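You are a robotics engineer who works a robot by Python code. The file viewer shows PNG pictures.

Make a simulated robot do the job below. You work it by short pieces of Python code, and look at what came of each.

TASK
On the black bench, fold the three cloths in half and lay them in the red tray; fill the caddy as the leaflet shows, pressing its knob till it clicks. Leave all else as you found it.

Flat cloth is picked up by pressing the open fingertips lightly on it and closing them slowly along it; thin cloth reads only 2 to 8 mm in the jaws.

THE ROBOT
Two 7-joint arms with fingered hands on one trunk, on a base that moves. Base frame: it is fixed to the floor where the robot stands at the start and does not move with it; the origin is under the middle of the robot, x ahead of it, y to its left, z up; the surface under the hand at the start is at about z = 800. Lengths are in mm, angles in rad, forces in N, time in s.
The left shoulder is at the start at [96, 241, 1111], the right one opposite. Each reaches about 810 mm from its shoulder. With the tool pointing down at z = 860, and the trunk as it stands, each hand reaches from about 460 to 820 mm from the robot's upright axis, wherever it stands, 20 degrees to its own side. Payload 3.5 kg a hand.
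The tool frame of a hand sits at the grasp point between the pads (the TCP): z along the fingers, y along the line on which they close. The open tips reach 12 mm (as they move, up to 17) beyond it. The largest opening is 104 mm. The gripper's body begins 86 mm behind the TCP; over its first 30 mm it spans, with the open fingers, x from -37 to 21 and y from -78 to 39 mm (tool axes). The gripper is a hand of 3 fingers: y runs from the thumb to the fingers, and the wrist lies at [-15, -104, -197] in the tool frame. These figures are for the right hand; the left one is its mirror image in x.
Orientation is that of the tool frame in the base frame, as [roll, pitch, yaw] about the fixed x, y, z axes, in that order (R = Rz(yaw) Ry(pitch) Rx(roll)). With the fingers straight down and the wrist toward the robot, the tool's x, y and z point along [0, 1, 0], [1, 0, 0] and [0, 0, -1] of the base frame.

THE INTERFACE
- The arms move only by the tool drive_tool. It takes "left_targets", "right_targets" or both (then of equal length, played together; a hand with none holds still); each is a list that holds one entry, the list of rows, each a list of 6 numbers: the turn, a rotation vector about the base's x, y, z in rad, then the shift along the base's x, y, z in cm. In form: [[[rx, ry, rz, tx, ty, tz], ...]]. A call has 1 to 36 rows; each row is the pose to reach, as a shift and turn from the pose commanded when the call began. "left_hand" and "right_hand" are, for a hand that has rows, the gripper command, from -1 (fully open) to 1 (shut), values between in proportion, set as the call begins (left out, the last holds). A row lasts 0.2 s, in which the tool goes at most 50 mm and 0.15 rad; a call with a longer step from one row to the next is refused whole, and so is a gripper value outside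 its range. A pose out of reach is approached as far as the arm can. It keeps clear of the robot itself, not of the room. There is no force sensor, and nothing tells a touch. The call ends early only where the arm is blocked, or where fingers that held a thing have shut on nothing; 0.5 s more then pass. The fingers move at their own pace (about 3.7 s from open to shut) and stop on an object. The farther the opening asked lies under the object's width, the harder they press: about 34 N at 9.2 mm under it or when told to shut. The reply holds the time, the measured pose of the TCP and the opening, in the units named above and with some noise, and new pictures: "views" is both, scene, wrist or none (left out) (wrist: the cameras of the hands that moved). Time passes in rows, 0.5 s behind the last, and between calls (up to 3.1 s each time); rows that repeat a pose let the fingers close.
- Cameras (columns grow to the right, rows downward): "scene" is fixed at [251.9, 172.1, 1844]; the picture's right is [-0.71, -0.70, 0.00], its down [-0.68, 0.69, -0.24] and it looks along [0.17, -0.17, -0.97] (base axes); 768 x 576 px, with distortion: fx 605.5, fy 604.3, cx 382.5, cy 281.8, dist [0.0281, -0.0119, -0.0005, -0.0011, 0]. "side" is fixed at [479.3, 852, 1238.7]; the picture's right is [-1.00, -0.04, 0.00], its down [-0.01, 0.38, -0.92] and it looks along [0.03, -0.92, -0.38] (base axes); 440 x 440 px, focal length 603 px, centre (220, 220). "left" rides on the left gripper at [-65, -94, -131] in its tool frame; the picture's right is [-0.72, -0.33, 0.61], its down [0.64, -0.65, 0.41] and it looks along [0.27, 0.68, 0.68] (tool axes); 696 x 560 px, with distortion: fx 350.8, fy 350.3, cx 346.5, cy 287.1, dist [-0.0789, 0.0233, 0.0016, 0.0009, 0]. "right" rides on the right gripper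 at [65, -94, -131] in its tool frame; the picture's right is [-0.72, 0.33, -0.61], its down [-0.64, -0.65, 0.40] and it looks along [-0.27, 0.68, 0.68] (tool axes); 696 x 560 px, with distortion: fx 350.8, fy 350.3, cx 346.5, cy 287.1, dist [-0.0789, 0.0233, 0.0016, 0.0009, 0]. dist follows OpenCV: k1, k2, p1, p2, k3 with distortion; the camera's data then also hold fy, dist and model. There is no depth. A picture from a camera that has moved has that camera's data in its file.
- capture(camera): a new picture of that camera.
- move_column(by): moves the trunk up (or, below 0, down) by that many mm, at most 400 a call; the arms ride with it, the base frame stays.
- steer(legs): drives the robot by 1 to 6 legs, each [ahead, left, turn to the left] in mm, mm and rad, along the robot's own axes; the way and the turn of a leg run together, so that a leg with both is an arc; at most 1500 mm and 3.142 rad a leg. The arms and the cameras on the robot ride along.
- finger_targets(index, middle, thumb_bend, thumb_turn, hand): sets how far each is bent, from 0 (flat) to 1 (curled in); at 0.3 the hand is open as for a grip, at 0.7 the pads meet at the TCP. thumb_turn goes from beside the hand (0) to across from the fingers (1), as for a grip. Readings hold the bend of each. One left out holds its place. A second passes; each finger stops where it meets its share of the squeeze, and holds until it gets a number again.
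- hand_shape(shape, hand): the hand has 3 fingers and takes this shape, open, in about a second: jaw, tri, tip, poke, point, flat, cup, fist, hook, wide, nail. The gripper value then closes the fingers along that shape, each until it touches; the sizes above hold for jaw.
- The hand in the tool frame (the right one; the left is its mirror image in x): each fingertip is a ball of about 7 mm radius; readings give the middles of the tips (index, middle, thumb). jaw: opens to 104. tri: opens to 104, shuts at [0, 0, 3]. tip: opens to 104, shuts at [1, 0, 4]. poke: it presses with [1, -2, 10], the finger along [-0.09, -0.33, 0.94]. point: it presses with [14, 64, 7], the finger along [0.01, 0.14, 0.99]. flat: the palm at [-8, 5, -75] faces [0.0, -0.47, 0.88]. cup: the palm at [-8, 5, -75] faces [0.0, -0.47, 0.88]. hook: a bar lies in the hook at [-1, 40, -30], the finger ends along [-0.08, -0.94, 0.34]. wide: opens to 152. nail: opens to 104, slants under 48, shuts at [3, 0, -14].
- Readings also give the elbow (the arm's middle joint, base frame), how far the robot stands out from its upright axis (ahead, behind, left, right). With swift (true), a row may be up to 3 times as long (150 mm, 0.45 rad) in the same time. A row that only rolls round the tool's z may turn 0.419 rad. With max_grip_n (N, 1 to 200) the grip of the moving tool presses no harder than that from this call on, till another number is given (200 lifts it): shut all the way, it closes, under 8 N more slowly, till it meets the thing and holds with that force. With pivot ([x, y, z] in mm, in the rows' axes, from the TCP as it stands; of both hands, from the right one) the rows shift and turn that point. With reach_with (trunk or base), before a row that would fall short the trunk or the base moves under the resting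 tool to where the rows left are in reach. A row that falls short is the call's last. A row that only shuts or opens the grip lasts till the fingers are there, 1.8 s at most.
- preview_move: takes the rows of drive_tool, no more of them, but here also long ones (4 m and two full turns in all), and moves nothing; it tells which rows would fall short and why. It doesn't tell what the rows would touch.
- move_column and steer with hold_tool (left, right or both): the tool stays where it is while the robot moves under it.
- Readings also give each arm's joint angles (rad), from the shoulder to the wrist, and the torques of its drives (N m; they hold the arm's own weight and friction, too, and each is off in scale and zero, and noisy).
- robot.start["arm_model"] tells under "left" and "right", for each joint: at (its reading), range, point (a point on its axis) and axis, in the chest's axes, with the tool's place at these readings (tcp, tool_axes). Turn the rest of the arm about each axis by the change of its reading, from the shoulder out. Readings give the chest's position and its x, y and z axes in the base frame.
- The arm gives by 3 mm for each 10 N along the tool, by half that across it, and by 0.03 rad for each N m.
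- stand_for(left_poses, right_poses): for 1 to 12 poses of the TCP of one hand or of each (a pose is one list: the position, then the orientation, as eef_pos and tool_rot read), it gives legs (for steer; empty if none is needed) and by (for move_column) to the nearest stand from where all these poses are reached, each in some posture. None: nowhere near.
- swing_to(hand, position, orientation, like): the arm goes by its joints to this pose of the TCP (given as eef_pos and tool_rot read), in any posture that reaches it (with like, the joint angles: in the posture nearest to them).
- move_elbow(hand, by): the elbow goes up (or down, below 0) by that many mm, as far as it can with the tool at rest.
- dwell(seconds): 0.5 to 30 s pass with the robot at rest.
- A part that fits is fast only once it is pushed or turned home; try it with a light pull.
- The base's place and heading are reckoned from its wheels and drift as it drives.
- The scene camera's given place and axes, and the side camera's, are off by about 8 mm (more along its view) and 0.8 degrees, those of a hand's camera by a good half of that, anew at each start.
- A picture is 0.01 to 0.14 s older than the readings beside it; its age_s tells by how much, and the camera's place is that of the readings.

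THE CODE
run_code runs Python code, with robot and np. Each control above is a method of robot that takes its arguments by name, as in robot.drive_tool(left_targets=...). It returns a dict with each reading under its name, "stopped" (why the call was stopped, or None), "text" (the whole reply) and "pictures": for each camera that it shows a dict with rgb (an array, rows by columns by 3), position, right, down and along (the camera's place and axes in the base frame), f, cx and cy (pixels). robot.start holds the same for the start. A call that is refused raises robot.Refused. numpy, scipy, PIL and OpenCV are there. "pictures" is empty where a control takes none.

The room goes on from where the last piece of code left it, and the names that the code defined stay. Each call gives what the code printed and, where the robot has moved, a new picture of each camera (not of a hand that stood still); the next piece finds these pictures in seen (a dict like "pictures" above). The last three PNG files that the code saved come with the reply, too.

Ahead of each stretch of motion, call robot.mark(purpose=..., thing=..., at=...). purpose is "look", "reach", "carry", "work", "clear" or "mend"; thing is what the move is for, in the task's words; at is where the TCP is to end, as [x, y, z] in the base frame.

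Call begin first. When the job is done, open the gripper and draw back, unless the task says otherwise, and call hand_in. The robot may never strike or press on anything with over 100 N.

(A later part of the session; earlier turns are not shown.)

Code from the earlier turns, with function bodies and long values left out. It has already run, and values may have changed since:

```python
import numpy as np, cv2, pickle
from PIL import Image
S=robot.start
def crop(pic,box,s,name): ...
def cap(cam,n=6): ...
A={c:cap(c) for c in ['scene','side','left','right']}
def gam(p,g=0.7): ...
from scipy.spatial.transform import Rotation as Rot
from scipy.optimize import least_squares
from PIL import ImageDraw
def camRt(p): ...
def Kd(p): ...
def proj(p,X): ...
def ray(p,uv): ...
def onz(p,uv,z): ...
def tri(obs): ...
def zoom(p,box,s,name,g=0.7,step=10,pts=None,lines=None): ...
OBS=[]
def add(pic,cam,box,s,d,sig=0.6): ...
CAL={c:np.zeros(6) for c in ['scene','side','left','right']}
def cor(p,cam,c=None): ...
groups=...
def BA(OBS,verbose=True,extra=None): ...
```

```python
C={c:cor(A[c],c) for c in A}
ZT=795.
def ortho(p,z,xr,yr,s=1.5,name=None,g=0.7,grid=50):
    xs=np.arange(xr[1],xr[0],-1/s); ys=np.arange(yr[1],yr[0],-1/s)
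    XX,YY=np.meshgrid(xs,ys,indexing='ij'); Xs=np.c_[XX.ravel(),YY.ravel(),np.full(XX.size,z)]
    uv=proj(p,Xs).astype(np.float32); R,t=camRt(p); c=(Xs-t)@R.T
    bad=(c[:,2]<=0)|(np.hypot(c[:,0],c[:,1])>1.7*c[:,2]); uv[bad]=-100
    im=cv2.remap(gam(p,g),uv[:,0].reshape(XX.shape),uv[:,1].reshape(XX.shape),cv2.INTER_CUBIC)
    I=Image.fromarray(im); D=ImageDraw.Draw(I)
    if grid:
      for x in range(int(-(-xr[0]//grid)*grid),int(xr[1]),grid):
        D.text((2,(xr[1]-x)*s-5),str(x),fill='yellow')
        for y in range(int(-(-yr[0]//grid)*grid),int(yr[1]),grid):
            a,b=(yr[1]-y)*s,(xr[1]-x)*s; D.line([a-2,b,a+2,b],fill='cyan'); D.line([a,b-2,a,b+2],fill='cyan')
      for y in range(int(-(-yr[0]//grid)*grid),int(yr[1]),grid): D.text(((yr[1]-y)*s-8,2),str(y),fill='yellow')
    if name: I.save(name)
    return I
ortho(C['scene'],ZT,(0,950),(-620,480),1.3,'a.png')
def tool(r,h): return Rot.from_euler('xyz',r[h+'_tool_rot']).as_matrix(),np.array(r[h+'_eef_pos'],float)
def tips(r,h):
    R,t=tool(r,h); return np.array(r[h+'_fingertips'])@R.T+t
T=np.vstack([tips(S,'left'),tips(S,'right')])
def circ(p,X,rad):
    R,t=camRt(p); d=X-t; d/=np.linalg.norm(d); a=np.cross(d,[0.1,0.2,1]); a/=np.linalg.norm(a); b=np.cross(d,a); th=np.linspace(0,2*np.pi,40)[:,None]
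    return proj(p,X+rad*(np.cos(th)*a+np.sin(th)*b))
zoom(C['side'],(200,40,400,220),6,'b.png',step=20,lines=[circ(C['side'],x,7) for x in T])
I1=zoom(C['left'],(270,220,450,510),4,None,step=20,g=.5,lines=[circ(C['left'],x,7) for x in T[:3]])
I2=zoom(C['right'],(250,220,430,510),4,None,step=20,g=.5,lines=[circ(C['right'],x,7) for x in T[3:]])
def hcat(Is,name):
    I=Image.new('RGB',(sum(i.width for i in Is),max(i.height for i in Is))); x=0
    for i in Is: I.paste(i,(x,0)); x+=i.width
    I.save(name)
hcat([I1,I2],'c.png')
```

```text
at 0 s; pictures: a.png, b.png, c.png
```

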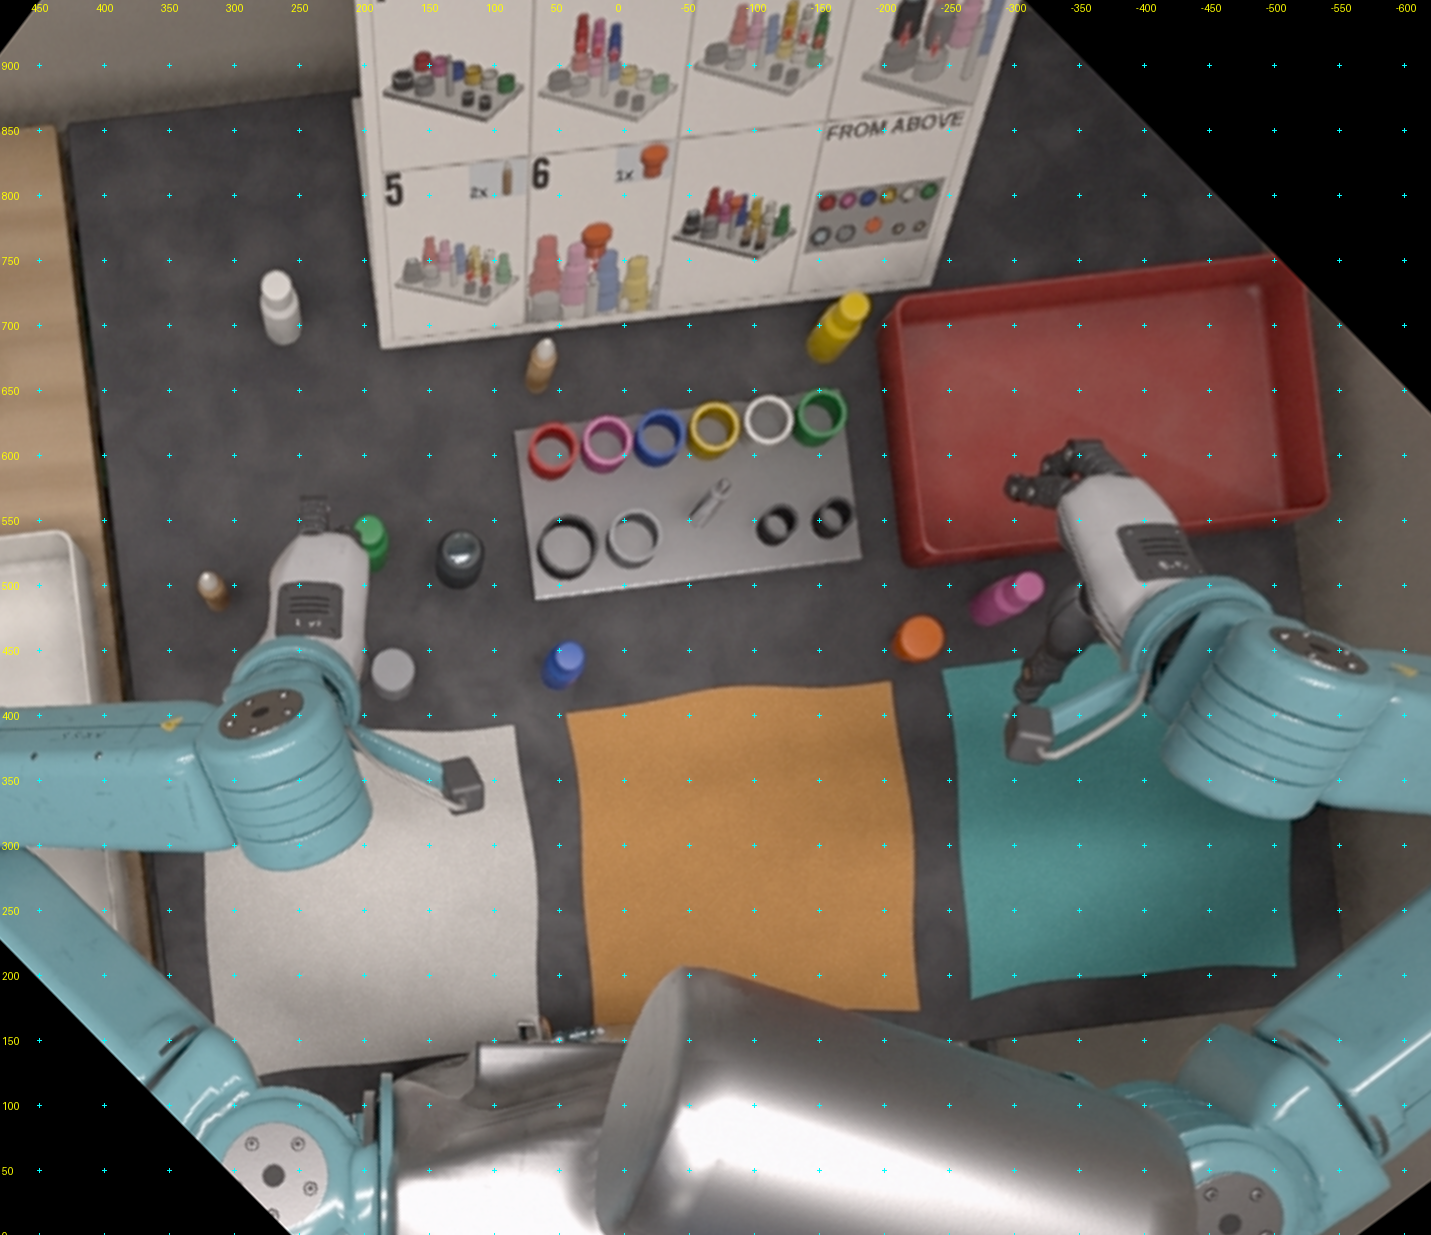

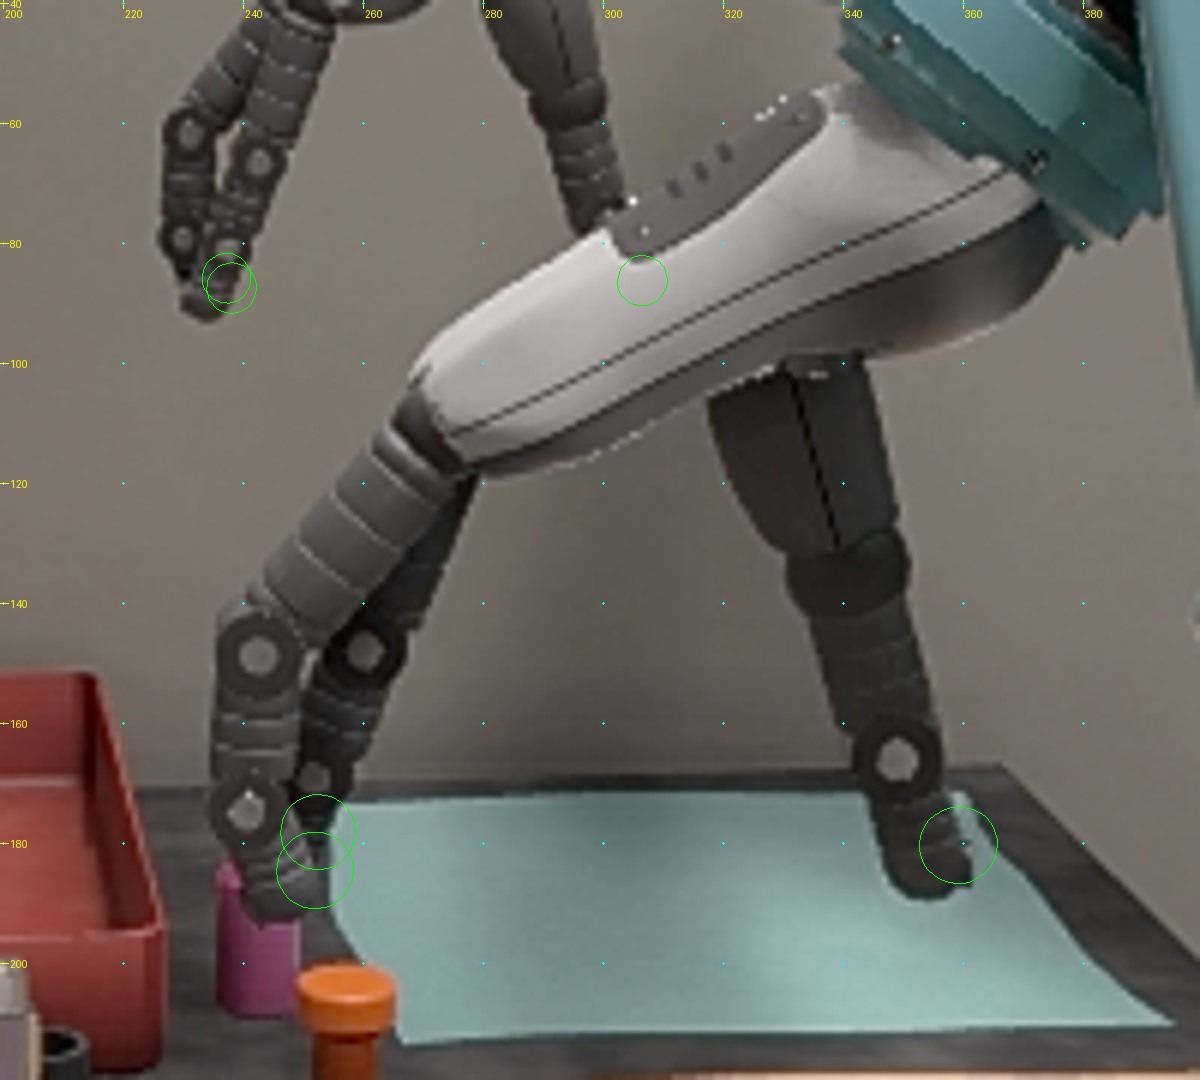

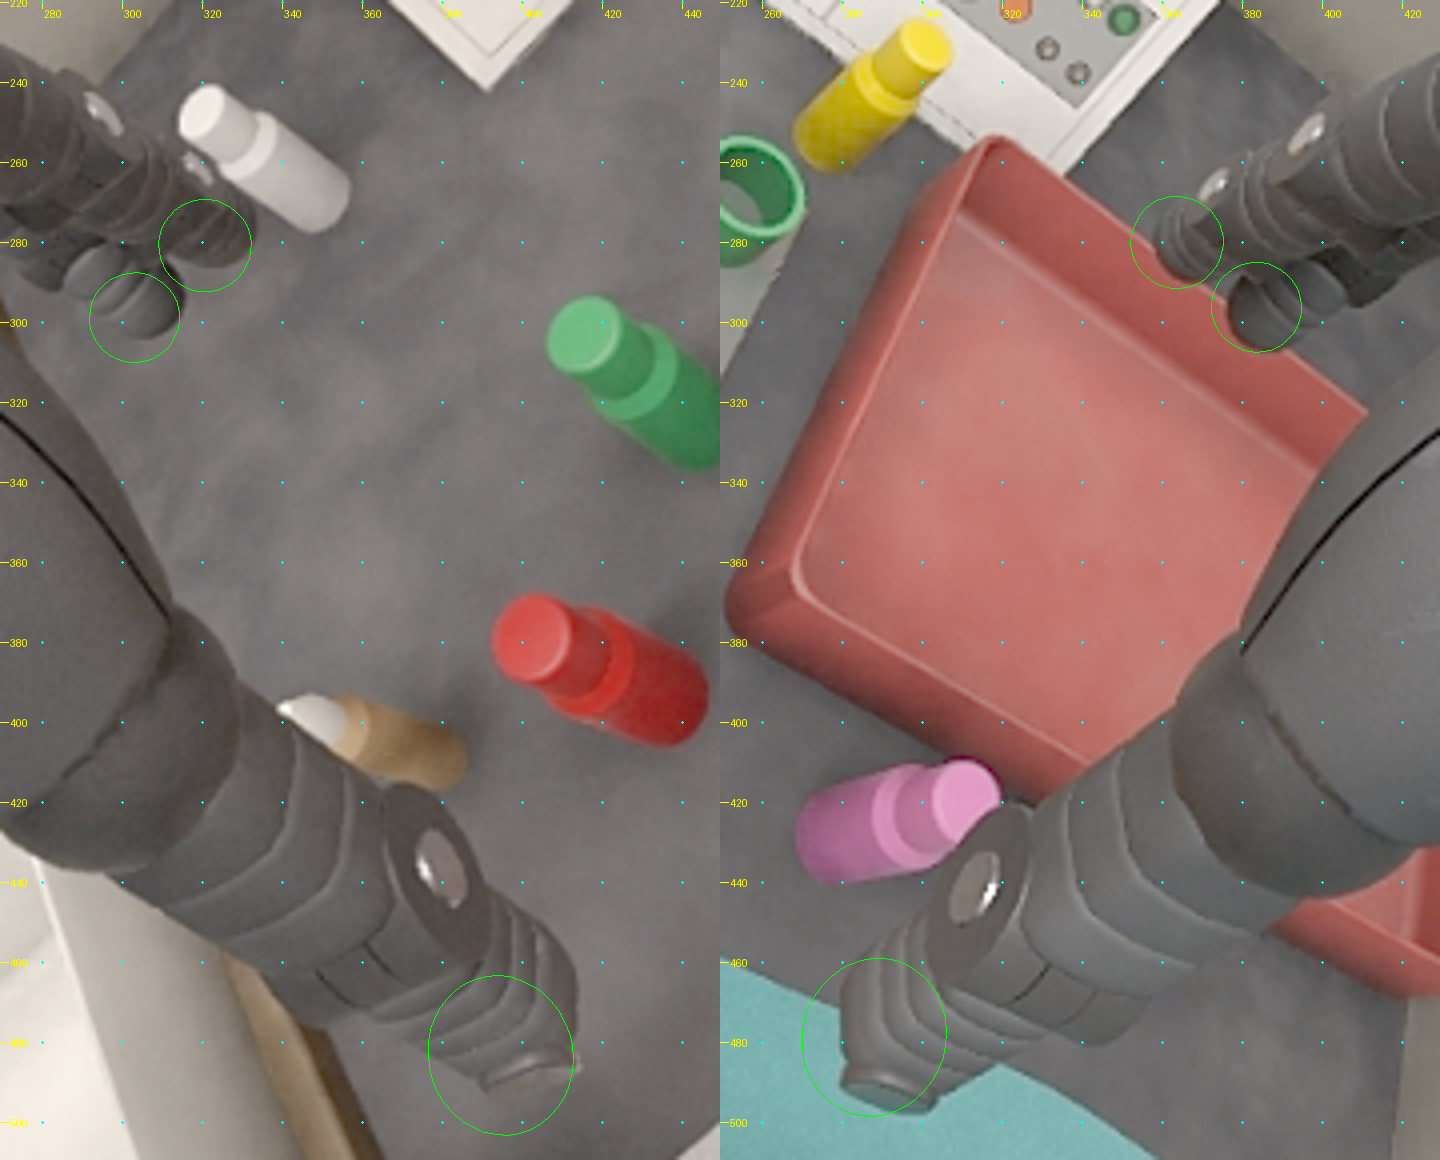

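```python
TIP={'right':np.array([[6,59,3],[-11,59,4],[0,-59.5,2.]]),'left':np.array([[-6,59,3],[11,59,4],[0,-59.5,2.]])}
def tw(r,h,T=None):
    R,t=tool(r,h); return (TIP[h] if T is None else T)@R.T+t
TL,TR=tw(S,'left'),tw(S,'right')
px=lambda X,Y,box,s:np.array([X/s+box[0]-.5,Y/s+box[1]-.5])
FIX=[(A['side'],'side',TL[1],px(280,888,(200,40),6),1.2),(A['side'],'side',TL[2],px(928,862,(200,40),6),1.2),(A['side'],'side',TR[0],px(207,298,(200,40),6),1.),
 (A['left'],'left',TL[0],px(213,228,(270,220),4),2),(A['left'],'left',TL[1],px(142,298,(270,220),4),2),(A['left'],'left',TL[2],px(525,1035,(270,220),4),3.5),
 (A['right'],'right',TR[0],px(474,243,(250,220),4),2),(A['right'],'right',TR[1],px(548,312,(250,220),4),2),(A['right'],'right',TR[2],px(175,1055,(250,220),4),3.5),
 (A['scene'],'scene',TR[0],px(393,487,(340,0),4),1.2),(A['scene'],'scene',TR[2],px(648,688,(340,0),4),1.2)]
def extra(Cc,X): return np.concatenate([(proj(cor(p,c,Cc[c]),P)[0]-uv)/s for p,c,P,uv,s in FIX])
W=BA(OBS,extra=extra)
print(extra(CAL,W))
C={c:cor(A[c],c) for c in A}
# arm model
AM=S['arm_model']
def fk(h,q):
    m=AM[h]; R=np.eye(3); t=np.zeros(3); pts=[]
    for i in range(7):
        a=np.array(m['axis'][i]); a=a/np.linalg.norm(a); p=np.array(m['point'][i]); pts.append(R@p+t)
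        Ri=Rot.from_rotvec(a*(q[i]-m['at'][i])).as_matrix(); t=R@(p-Ri@p)+t; R=R@Ri
    return R@np.array(m['tool_axes']).T,R@np.array(m['tcp'])+t,np.array(pts)
print(fk('left',S['left_joint angles']))
D=[np.pi,0,np.pi/2]
for nm,l,r_ in [('teal',[[315,-275,805]],[[330,-485,805]]),('orange',[[285,15,805]],[[300,-195,805]]),('white',[[250,305,805]],[[265,95,805]]),('tray',[[540,-245,815],[660,-235,815],[640,-240,950]],[[560,-455,815],[680,-445,815],[660,-450,950]])]:
    o=robot.stand_for(left_poses=[p+D for p in l],right_poses=[p+D for p in r_]); print(nm,o['text'])
```

```text
scene [0.53 0.1  0.08] [-0.6  6.2 -7. ]
side [-0.24  0.21 -0.14] [3.6 1.7 7.2]
left [-0.31 -0.34 -0.05] [ 3.3 -0.4 -6.8]
right [-0.04  0.21  0.1 ] [-2.9 -2.5 -7.6]
black [507.9 128.6 852.6] [1.1 1.  1.3] [0.5, 0.6, 0.0]
blue [427.3  53.4 871.8] [0.9 0.8 1.1] [0.2, 0.1, 0.1]
cLF [608.2  87.3 812.4] [1.4 1.1 1.4] [0.4, 0.5, 0.3]
cLN [481.   71.1 812.2] [1.1 0.9 1.4] [0.2, 0.6, 0.8, 0.1]
cRN [ 512.4 -174.2  812.3] [1.3 1.2 1.5] [0.4, 0.6]
green [517.  195.9 871.9] [1.1 1.  1.2] [0.3, 0.3, 0.3]
grey [421.7 179.2 847.4] [1.  1.  1.3] [0.2, 0.2, 0.1]
knob [ 447.9 -212.   832.9] [1.1 1.3 1.8] [0.2, 0.1, 0.2]
lBL [672.7 187.7 805.8] [1.6 1.2 1.6] [0.2, 0.1, 0.3, 0.2]
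lBR [ 719.4 -227.7  806.9] [2.  2.2 2.1] [0.1, 0.1]
lTL [ 821.8  204.4 1065.1] [2.  1.2 1.6] [0.2, 0.1]
lX [752.1  86.9 927.1] [1.8 1.  1.5] [0.4, 0.3, 0.1]
oFL [396.4  47.1 801.7] [1.  0.9 1.5] [0.2, 0.3, 0.8]
oFR [ 420.4 -200.3  801.5] [1.1 1.2 1.5] [0.1, 0.2, 0.3]
pen1 [648.8  69.2 874.6] [1.4 1.  1.4] [0.3, 0.5, 0.8, 0.3]
pen2 [483.  311.6 874.7] [1.2 1.3 1.2] [0.5, 0.9, 0.1]
pink [ 476.8 -272.6  871.9] [1.2 1.4 1.2] [0.5, 0.5]
post [541.  -51.1 898.7] [1.1 0.8 1.2] [0.3, 0.6, 0.2, 0.2]
r_black [515.6  49.4 836.6] [1.1 0.9 1.4] [0.1, 0.5, 0.5, 0.7]
r_blue [596.9 -18.6 836.5] [1.3 0.9 1.3] [0.0, 0.2, 0.1, 0.1]
r_green [ 612.  -137.4  836.4] [1.4 1.1 1.3] [0.4, 0.3, 0.3, 0.1]
r_grey [522.    0.2 837. ] [1.1 0.8 1.3] [0.3, 0.0, 0.2, 0.2]
r_p1 [ 532.7 -106.6  837.5] [1.2 1.  1.6] [0.3, 0.3, 0.0]
r_p2 [ 538.4 -148.2  835.2] [1.8 1.3 3.1] [0.4, 0.5]
r_pink [592.   20.8 836.6] [1.3 0.9 1.3] [0.1, 0.3, 0.4, 0.2]
r_red [586.8  60.6 836.7] [1.3 0.9 1.3] [0.2, 0.2, 0.6, 0.1]
r_white [607.1 -97.7 836.5] [1.3 1.  1.3] [0.1, 0.0, 0.1, 0.0]
r_yellow [601.8 -58.3 836.6] [1.3 1.  1.3] [0.3, 0.5, 0.3, 0.1]
red [460.4 245.9 872. ] [1.1 1.1 1.1] [0.1, 0.2]
tFL [ 428.9 -239.6  801.6] [1.2 1.3 1.5] [0.3, 0.2, 0.4]
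wFR [387.5  87.4 801.6] [1.  0.9 1.5] [0.3, 0.3, 0.2]
white [690.6 261.9 871.8] [1.7 1.3 1.2] [0.4, 0.3, 0.1]
yellow [ 675.5 -149.3  871.8] [1.5 1.2 1.2] [0.2, 0.2, 0.5, 0.2]
[ 0.7  -0.25  0.86 -0.    0.05 -0.02  0.23  0.2   0.2   0.49 -1.3  -1.43 -0.05 -0.09 -0.44  0.22  0.45 -2.06  0.55  0.06  0.67  0.24]
(array([[ 0.  ,  0.98,  0.21],
       [ 1.  , -0.  , -0.  ],
       [ 0.  ,  0.21, -0.98]]), array([347.77, 214.06, -21.15]), array([[ 20.  , 173.5 ,   0.  ],
       [ 20.  , 240.5 ,   0.  ],
       [ 75.7 , 311.6 ,  -5.81],
       [222.1 , 466.2 ,   1.07],
       [232.48, 393.39,  58.97],
       [203.86, 229.61, 149.34],
       [245.49, 229.46, 113.47]]))
teal legs: [[-75.0, -150.0, 0.0]]
by: 0.0
orange legs: []
by: 200.0
white legs: []
by: 200.0
tray legs: [[0.0, -300.0, 0.0]]
by: 0.0
at 0 s; pictures: scene, side
```

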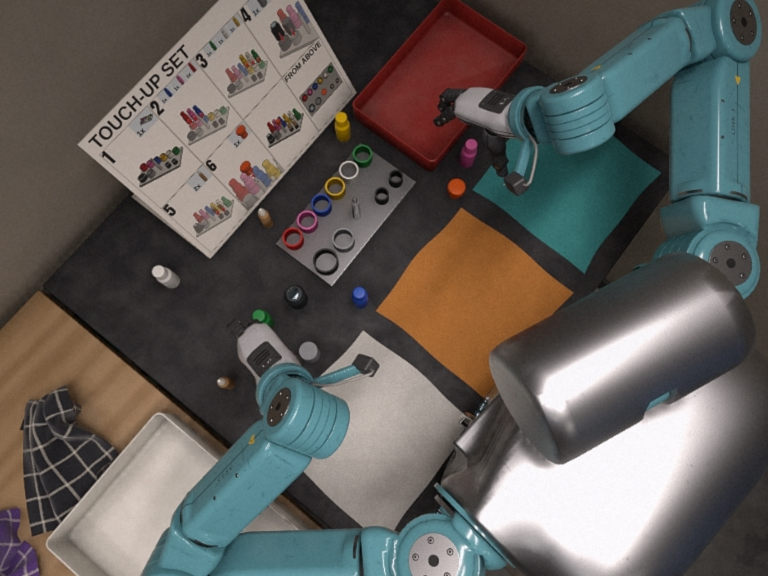

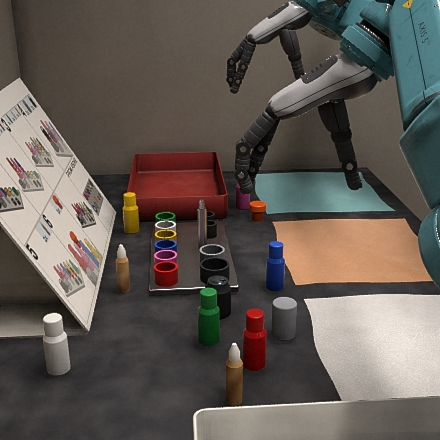

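```python
ZT=801.
sc=C['scene']
for n,(X,Y) in dict(tNL=(978,1097),tNR=(1286,691),oNR=(935,1169),edge1=(1316,760),edge2=(1045,1123),edgeR1=(737,240),edgeR2=(1315,622)).items(): print(n,onz(sc,px(X,Y,(340,0),4),ZT))
print('tFR',onz(C['right'],px(1037,1379,(0,0),2.6),ZT),'wFL',onz(C['left'],px(635,1416,(200,60),3),ZT))
# tray rim corners
for n,a,b,c in [('NL',(366,642),(982,272),None),('FL',(57,425),(490,285),None),('NR',(744,190),(928,63),None)]:
    print(n,tri([(sc,px(*a,(340,0),4)),(C['side'],px(*b,(30,140),5))]))
zoom(sc,(520,150,768,400),5,'a.png',g=.5,step=20)
zoom(C['right'],(0,0,696,560),2,'b.png',g=.5,step=50)
zoom(C['left'],(0,0,696,560),2,'c.png',g=.5,step=50)
```

```text
tNL [ 178.33 -261.4   801.  ]
tNR [ 203.21 -509.05  801.  ]
oNR [ 170.5  -222.93  801.  ]
edge1 [ 172.04 -491.91  801.  ]
edge2 [ 149.52 -273.04  801.  ]
edgeR1 [ 540.27 -507.65  801.  ]
edgeR2 [ 215.35 -545.43  801.  ]
tFR [ 453.07 -487.74  801.  ] wFL [363.34 335.76 801.  ]
NL (array([ 508.07, -208.84,  852.56]), [array([0.6, 0.8]), array([-0.9, -0.3])])
FL (array([ 685.08, -188.08,  851.96]), [array([-0.7, -0.7]), array([0.9, 0.3])])
NR (array([ 540.52, -497.08,  849.99]), [array([0.3, 0.4]), array([-0.4, -0.1])])
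at 0 s; pictures: a.png, b.png, c.png
```

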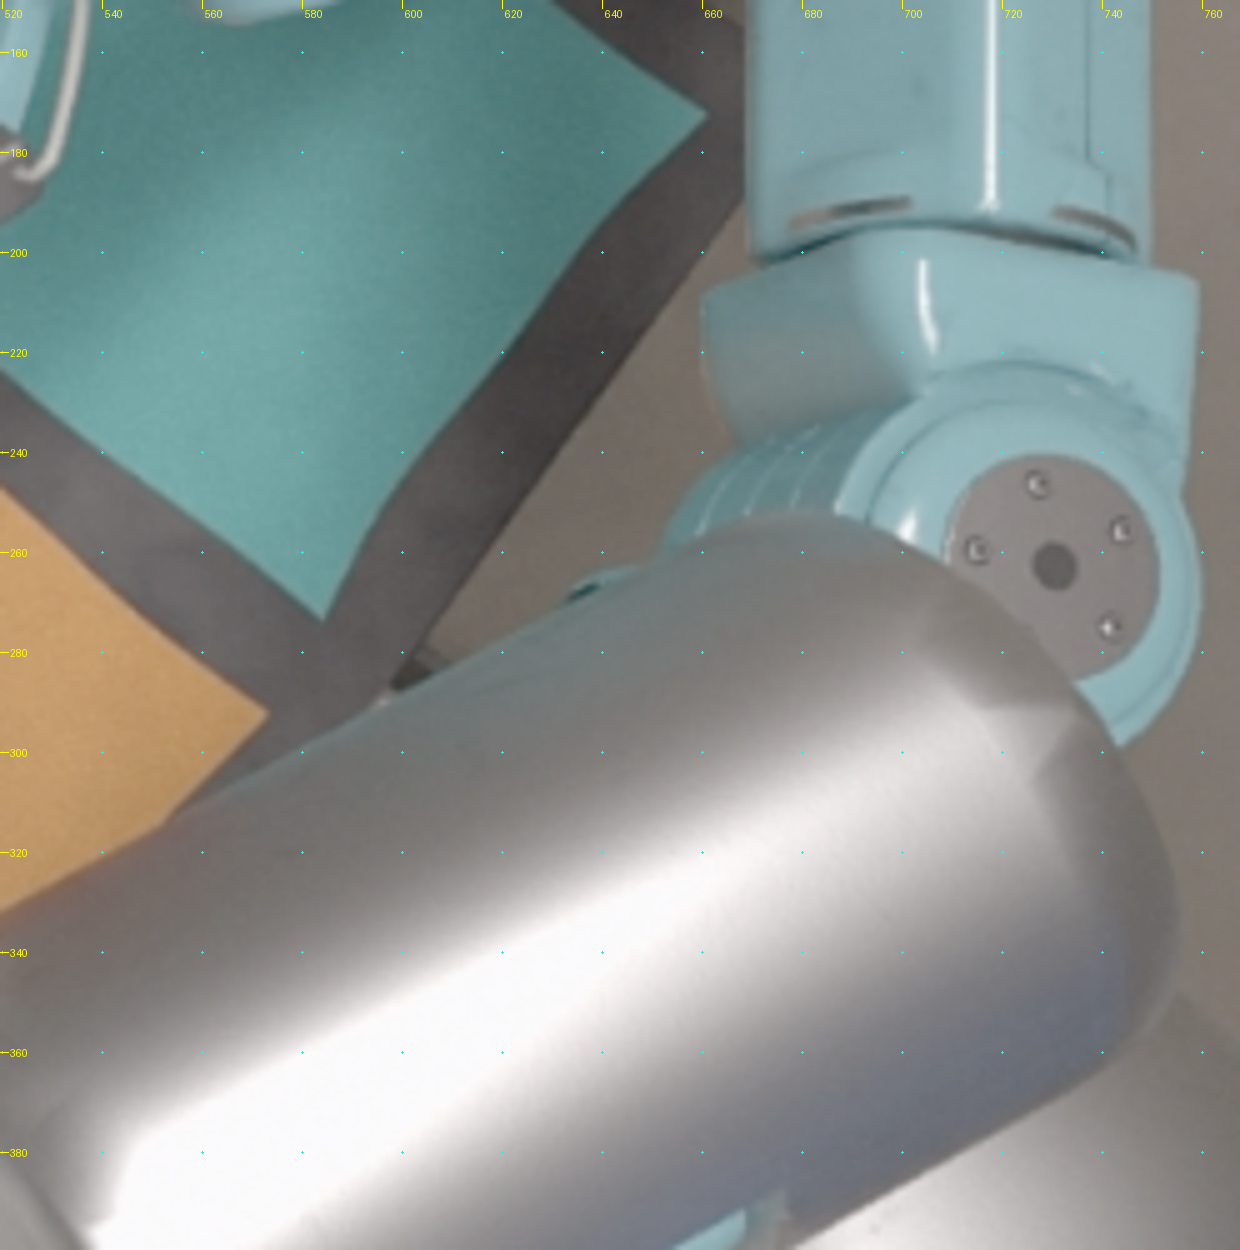

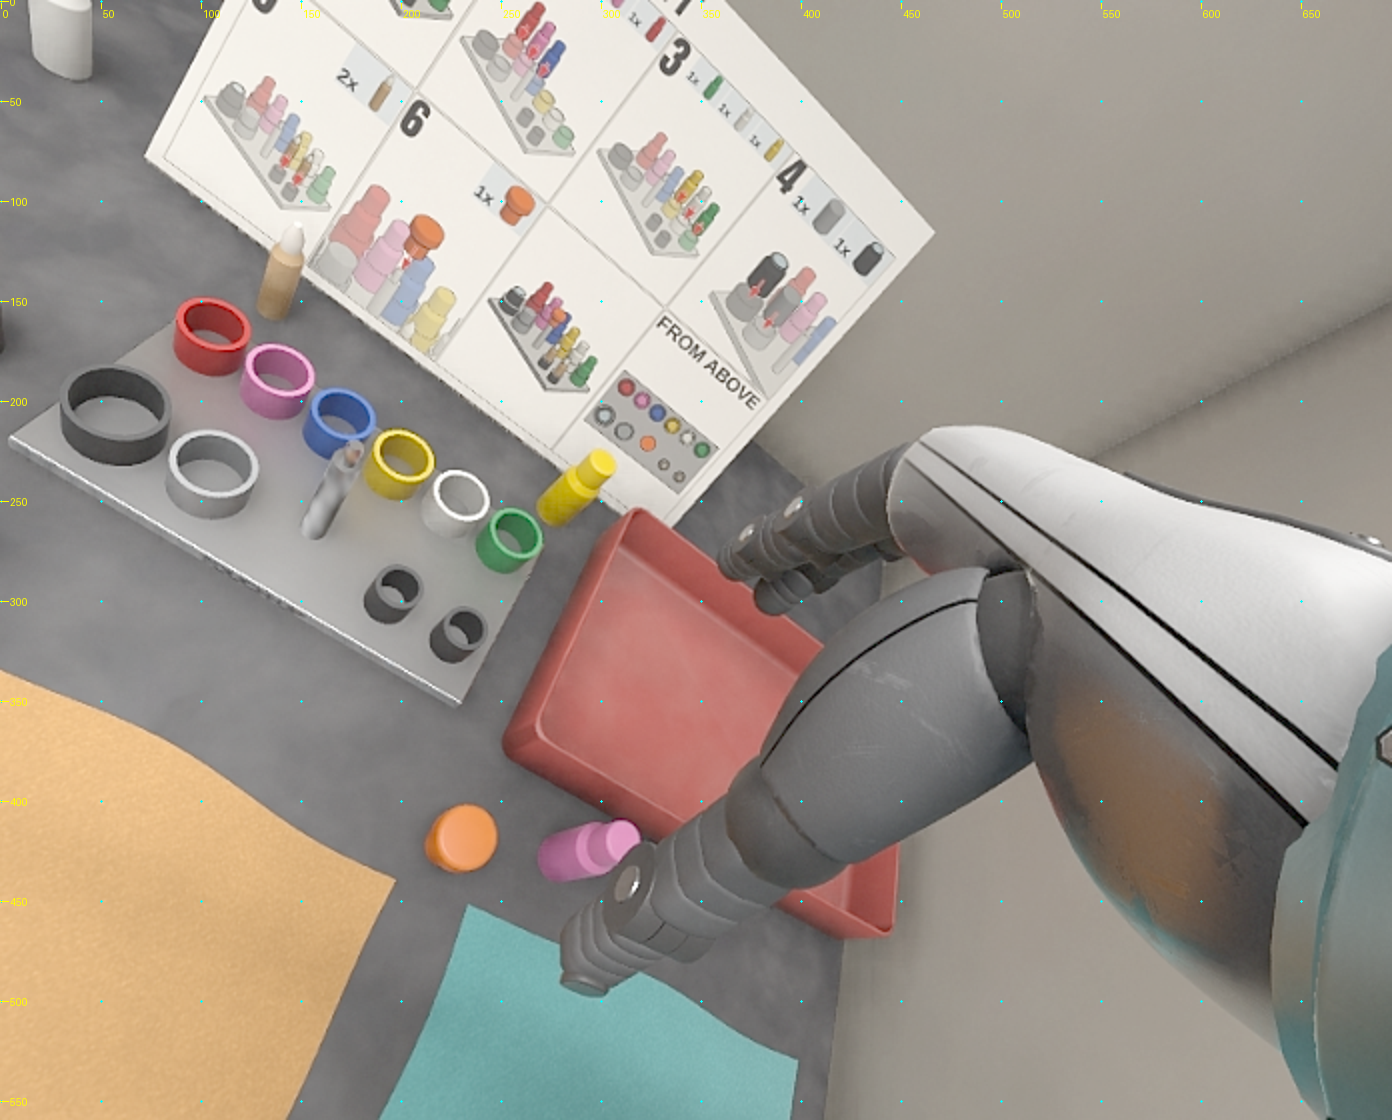

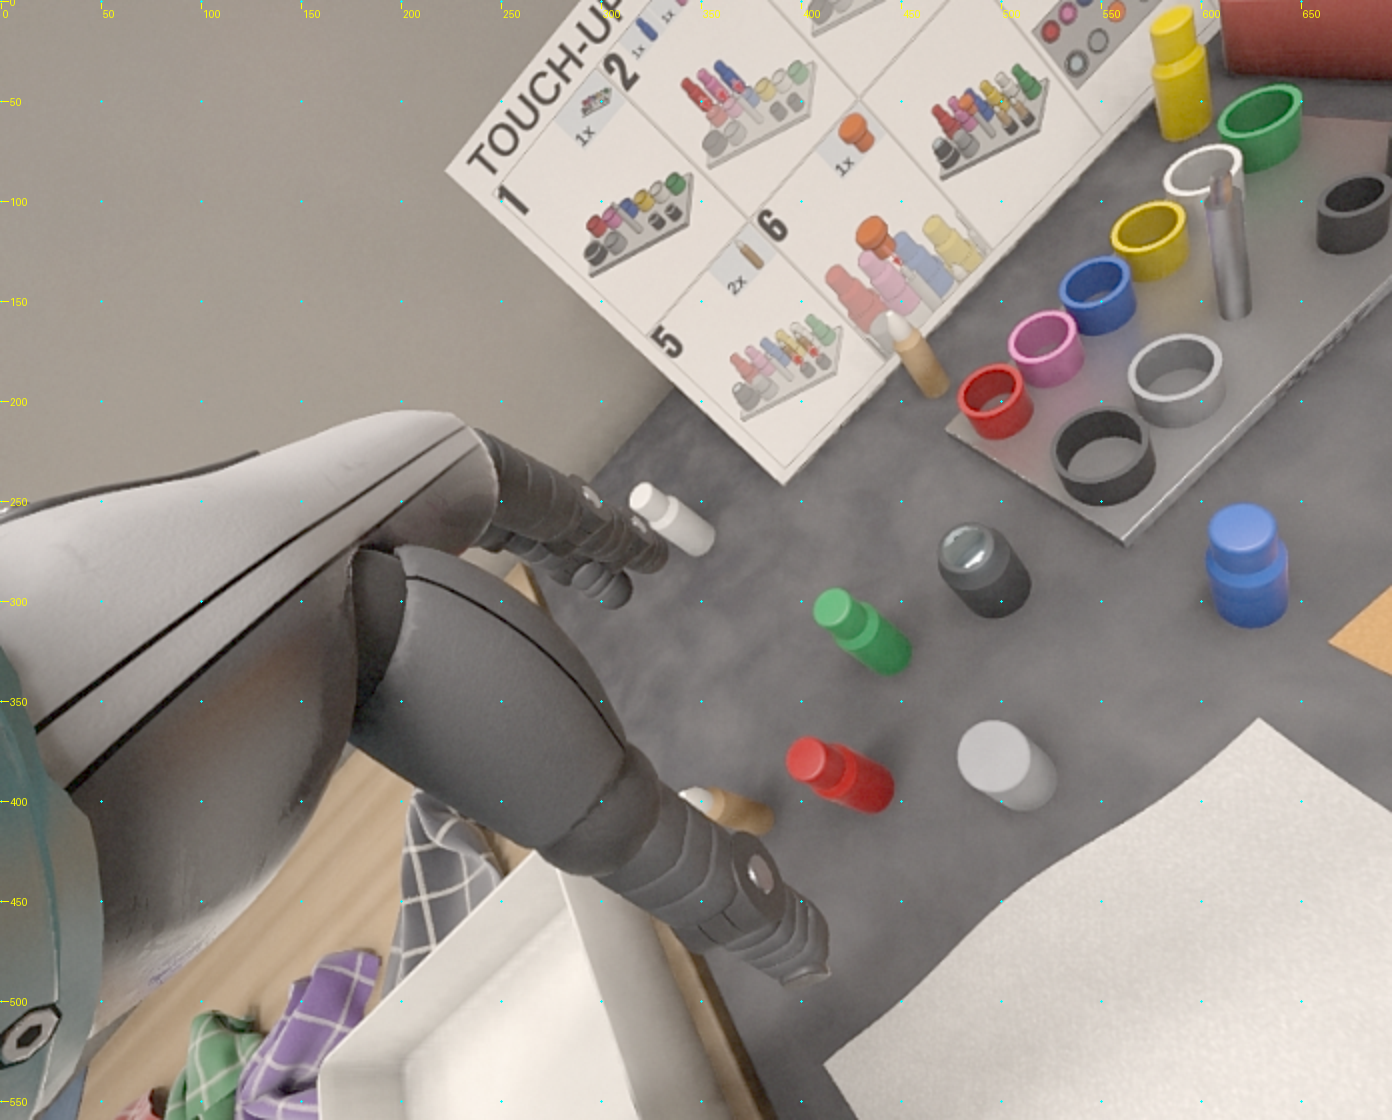

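```python
t,v=ray(C['right'],[px(1392,298,(0,0),2),px(1130,455,(0,0),2)])
print(v, v[:,1]/v[:,0])
for x in (900,940,980,1020): print(x, t+v[0]*(x-t[0])/v[0,0])
for z in (0,80,100): print(z,onz(sc,px(420,645,(520,150),5),z),onz(sc,px(1180,995,(520,150),5),z),onz(sc,px(1240,1050,(520,150),5),z))
print('bench far R corner',onz(C['right'],px(880,545,(0,0),2),800),onz(C['right'],px(760,440,(0,0),2),800))
print('far edge',onz(sc,[(45,288),(130,197)],800))
t,v=ray(C['side'],[(15,20),(20,70)]); print(v)
for y in (-500,-550,-600): print(t+v[0]*(y-t[1])/v[0,1])
zoom(C['side'],(0,0,440,220),3,'a.png',g=.5,step=50)
```

```text
[[ 0.86 -0.5   0.09]
 [ 0.84 -0.51 -0.18]] [-0.58 -0.61]
900 [ 900.   -444.56 1247.96]
940 [ 940.   -467.62 1252.14]
980 [ 980.   -490.67 1256.32]
1020 [1020.   -513.73 1260.49]
0 [  72.67 -628.08    0.  ] [-394.43 -780.69   -0.  ] [-439.89 -778.79   -0.  ]
80 [  80.2  -593.21   80.  ] [-366.69 -739.21   80.  ] [-410.18 -737.4    80.  ]
100 [  82.09 -584.49  100.  ] [-359.75 -728.85  100.  ] [-402.75 -727.05  100.  ]
bench far R corner [ 955.13 -451.39  800.  ] [ 934.11 -267.33  800.  ]
far edge [[839.14 426.72 800.  ]
 [865.47 211.9  800.  ]]
[[ 0.34 -0.94 -0.07]
 [ 0.34 -0.93 -0.14]]
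[ 968.89 -500.   1139.6 ]
[ 987.2  -550.   1136.08]
[1005.52 -600.   1132.56]
at 0 s; pictures: a.png
```

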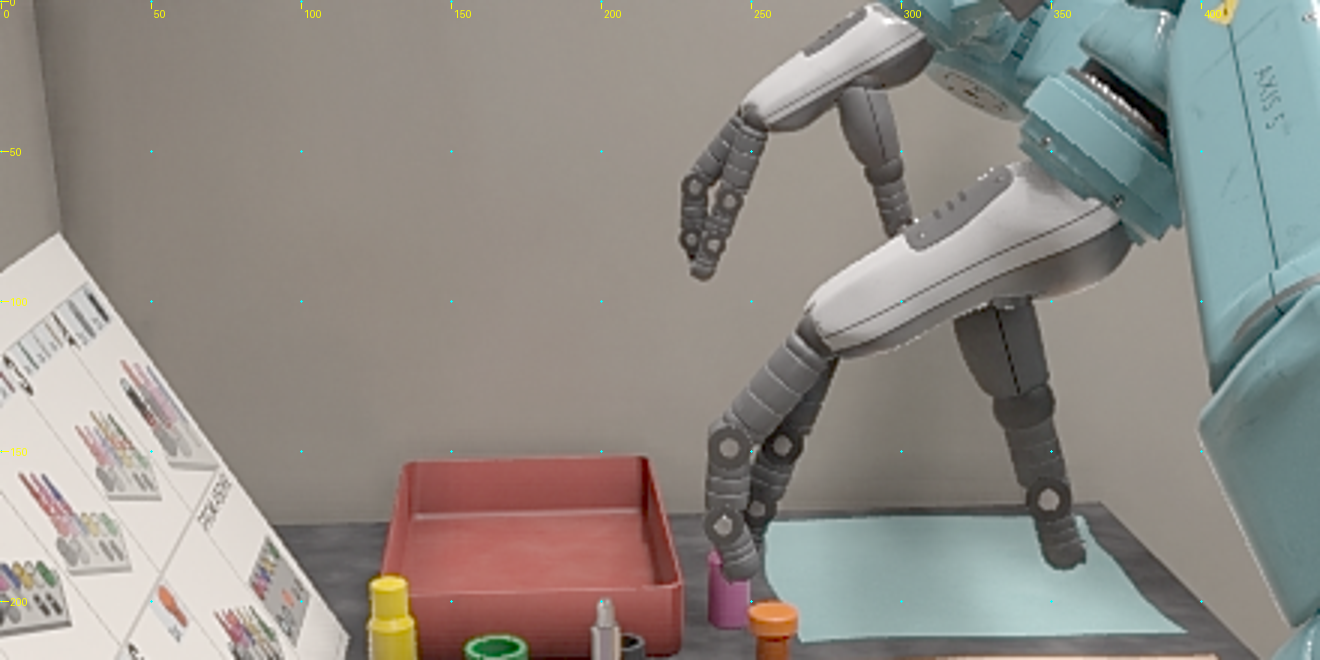

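```python
TH=np.radians(6.4); RB=Rot.from_euler('z',TH).as_matrix()
toB=lambda X:np.array(X,float)@RB
frB=lambda U:np.array(U,float)@RB.T
pts=dict(W); pts.update(tNL=[178.3,-261.4,801],tNR=[203.2,-509,801],oNR=[170.5,-222.9,801],tFR=[453.1,-487.7,801],wFL=[363.3,335.8,801],e1=[172,-491.9,801],e2=[149.5,-273,801],eR1=[540.3,-507.7,800],eR2=[215.4,-545.4,800],corner=[965,-482,1000],skirt=[82,-584.5,100],trNL=[508,-208.8,852],trFL=[685,-188,852],trNR=[540.5,-497,850])
for k,v in pts.items(): print(k,np.round(toB(v),1),end='; ')
o=robot.preview_move(right_targets=[[[0,0,0,5,0,0],[0,0,0,10,10,-10]]]); print(o.keys()); print(o['text'])
def orthoB(p,z,ur,vr,s=1.5,name=None,g=0.7,grid=50):
    q=dict(p)
    for k in ('position','right','down','along'): q[k]=toB(p[k])
    return ortho(q,z,ur,vr,s,name,g,grid)
orthoB(sc,851,(440,740),(-620,-200),3.5,'a.png',grid=20)
orthoB(sc,801,(80,480),(-600,350),1.6,'b.png',grid=50)
```

```text
black [519.   71.2 852.6]; blue [430.6   5.4 871.8]; cLF [614.2  19.  812.4]; cLN [485.9  17.  812.2]; cRN [ 489.8 -230.3  812.3]; green [535.6 137.  871.9]; grey [439.1 131.1 847.4]; knob [ 421.5 -260.6  832.9]; lBL [689.4 111.5 805.8]; lBR [ 689.5 -306.5  806.9]; lTL [ 839.5  111.5 1065.1]; lX [757.1   2.5 927.1]; oFL [399.1   2.6 801.7]; oFR [ 395.5 -245.9  801.5]; pen1 [652.5  -3.6 874.6]; pen2 [514.7 255.8 874.7]; pink [ 443.5 -324.   871.9]; post [ 532.  -111.1  898.7]; r_black [517.9  -8.3 836.6]; r_blue [591.1 -85.  836.5]; r_green [ 592.9 -204.8  836.4]; r_grey [518.8 -58.  837. ]; r_p1 [ 517.5 -165.3  837.5]; r_p2 [ 518.5 -207.3  835.2]; r_pink [590.7 -45.4 836.6]; r_red [589.9  -5.1 836.7]; r_white [ 592.5 -164.8  836.5]; r_yellow [ 591.6 -125.   836.6]; red [484.9 193.  872. ]; tFL [ 399.6 -286.   801.6]; wFR [394.8  43.7 801.6]; white [715.5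 183.3 871.8]; yellow [ 654.7 -223.6  871.8]; tNL [ 148.1 -279.6  801. ]; tNR [ 145.2 -528.5  801. ]; oNR [ 144.6 -240.5  801. ]; tFR [ 395.9 -535.2  801. ]; wFL [398.5 293.2 801. ]; e1 [ 116.1 -508.   801. ]; e2 [ 118.1 -288.   801. ]; eR1 [ 480.3 -564.8  800. ]; eR2 [ 153.3 -566.   800. ]; corner [ 905.3 -586.6 1000. ]; skirt [  16.3 -590.   100. ]; trNL [ 481.6 -264.1  852. ]; trFL [ 659.8 -263.2  852. ]; trNR [ 481.7 -554.2  850. ]; dict_keys(['stopped', 'text', 'every row is in reach', 'right fingertips at the last pose, as now bent (base frame)', 'pictures'])
every row is in reach
right fingertips at the last pose, as now bent (base frame): [[591.0, -84.0, 950.0], [592.0, -101.0, 949.0], [474.0, -90.0, 951.0]]
at 0 s; pictures: scene, side, a.png, b.png
```

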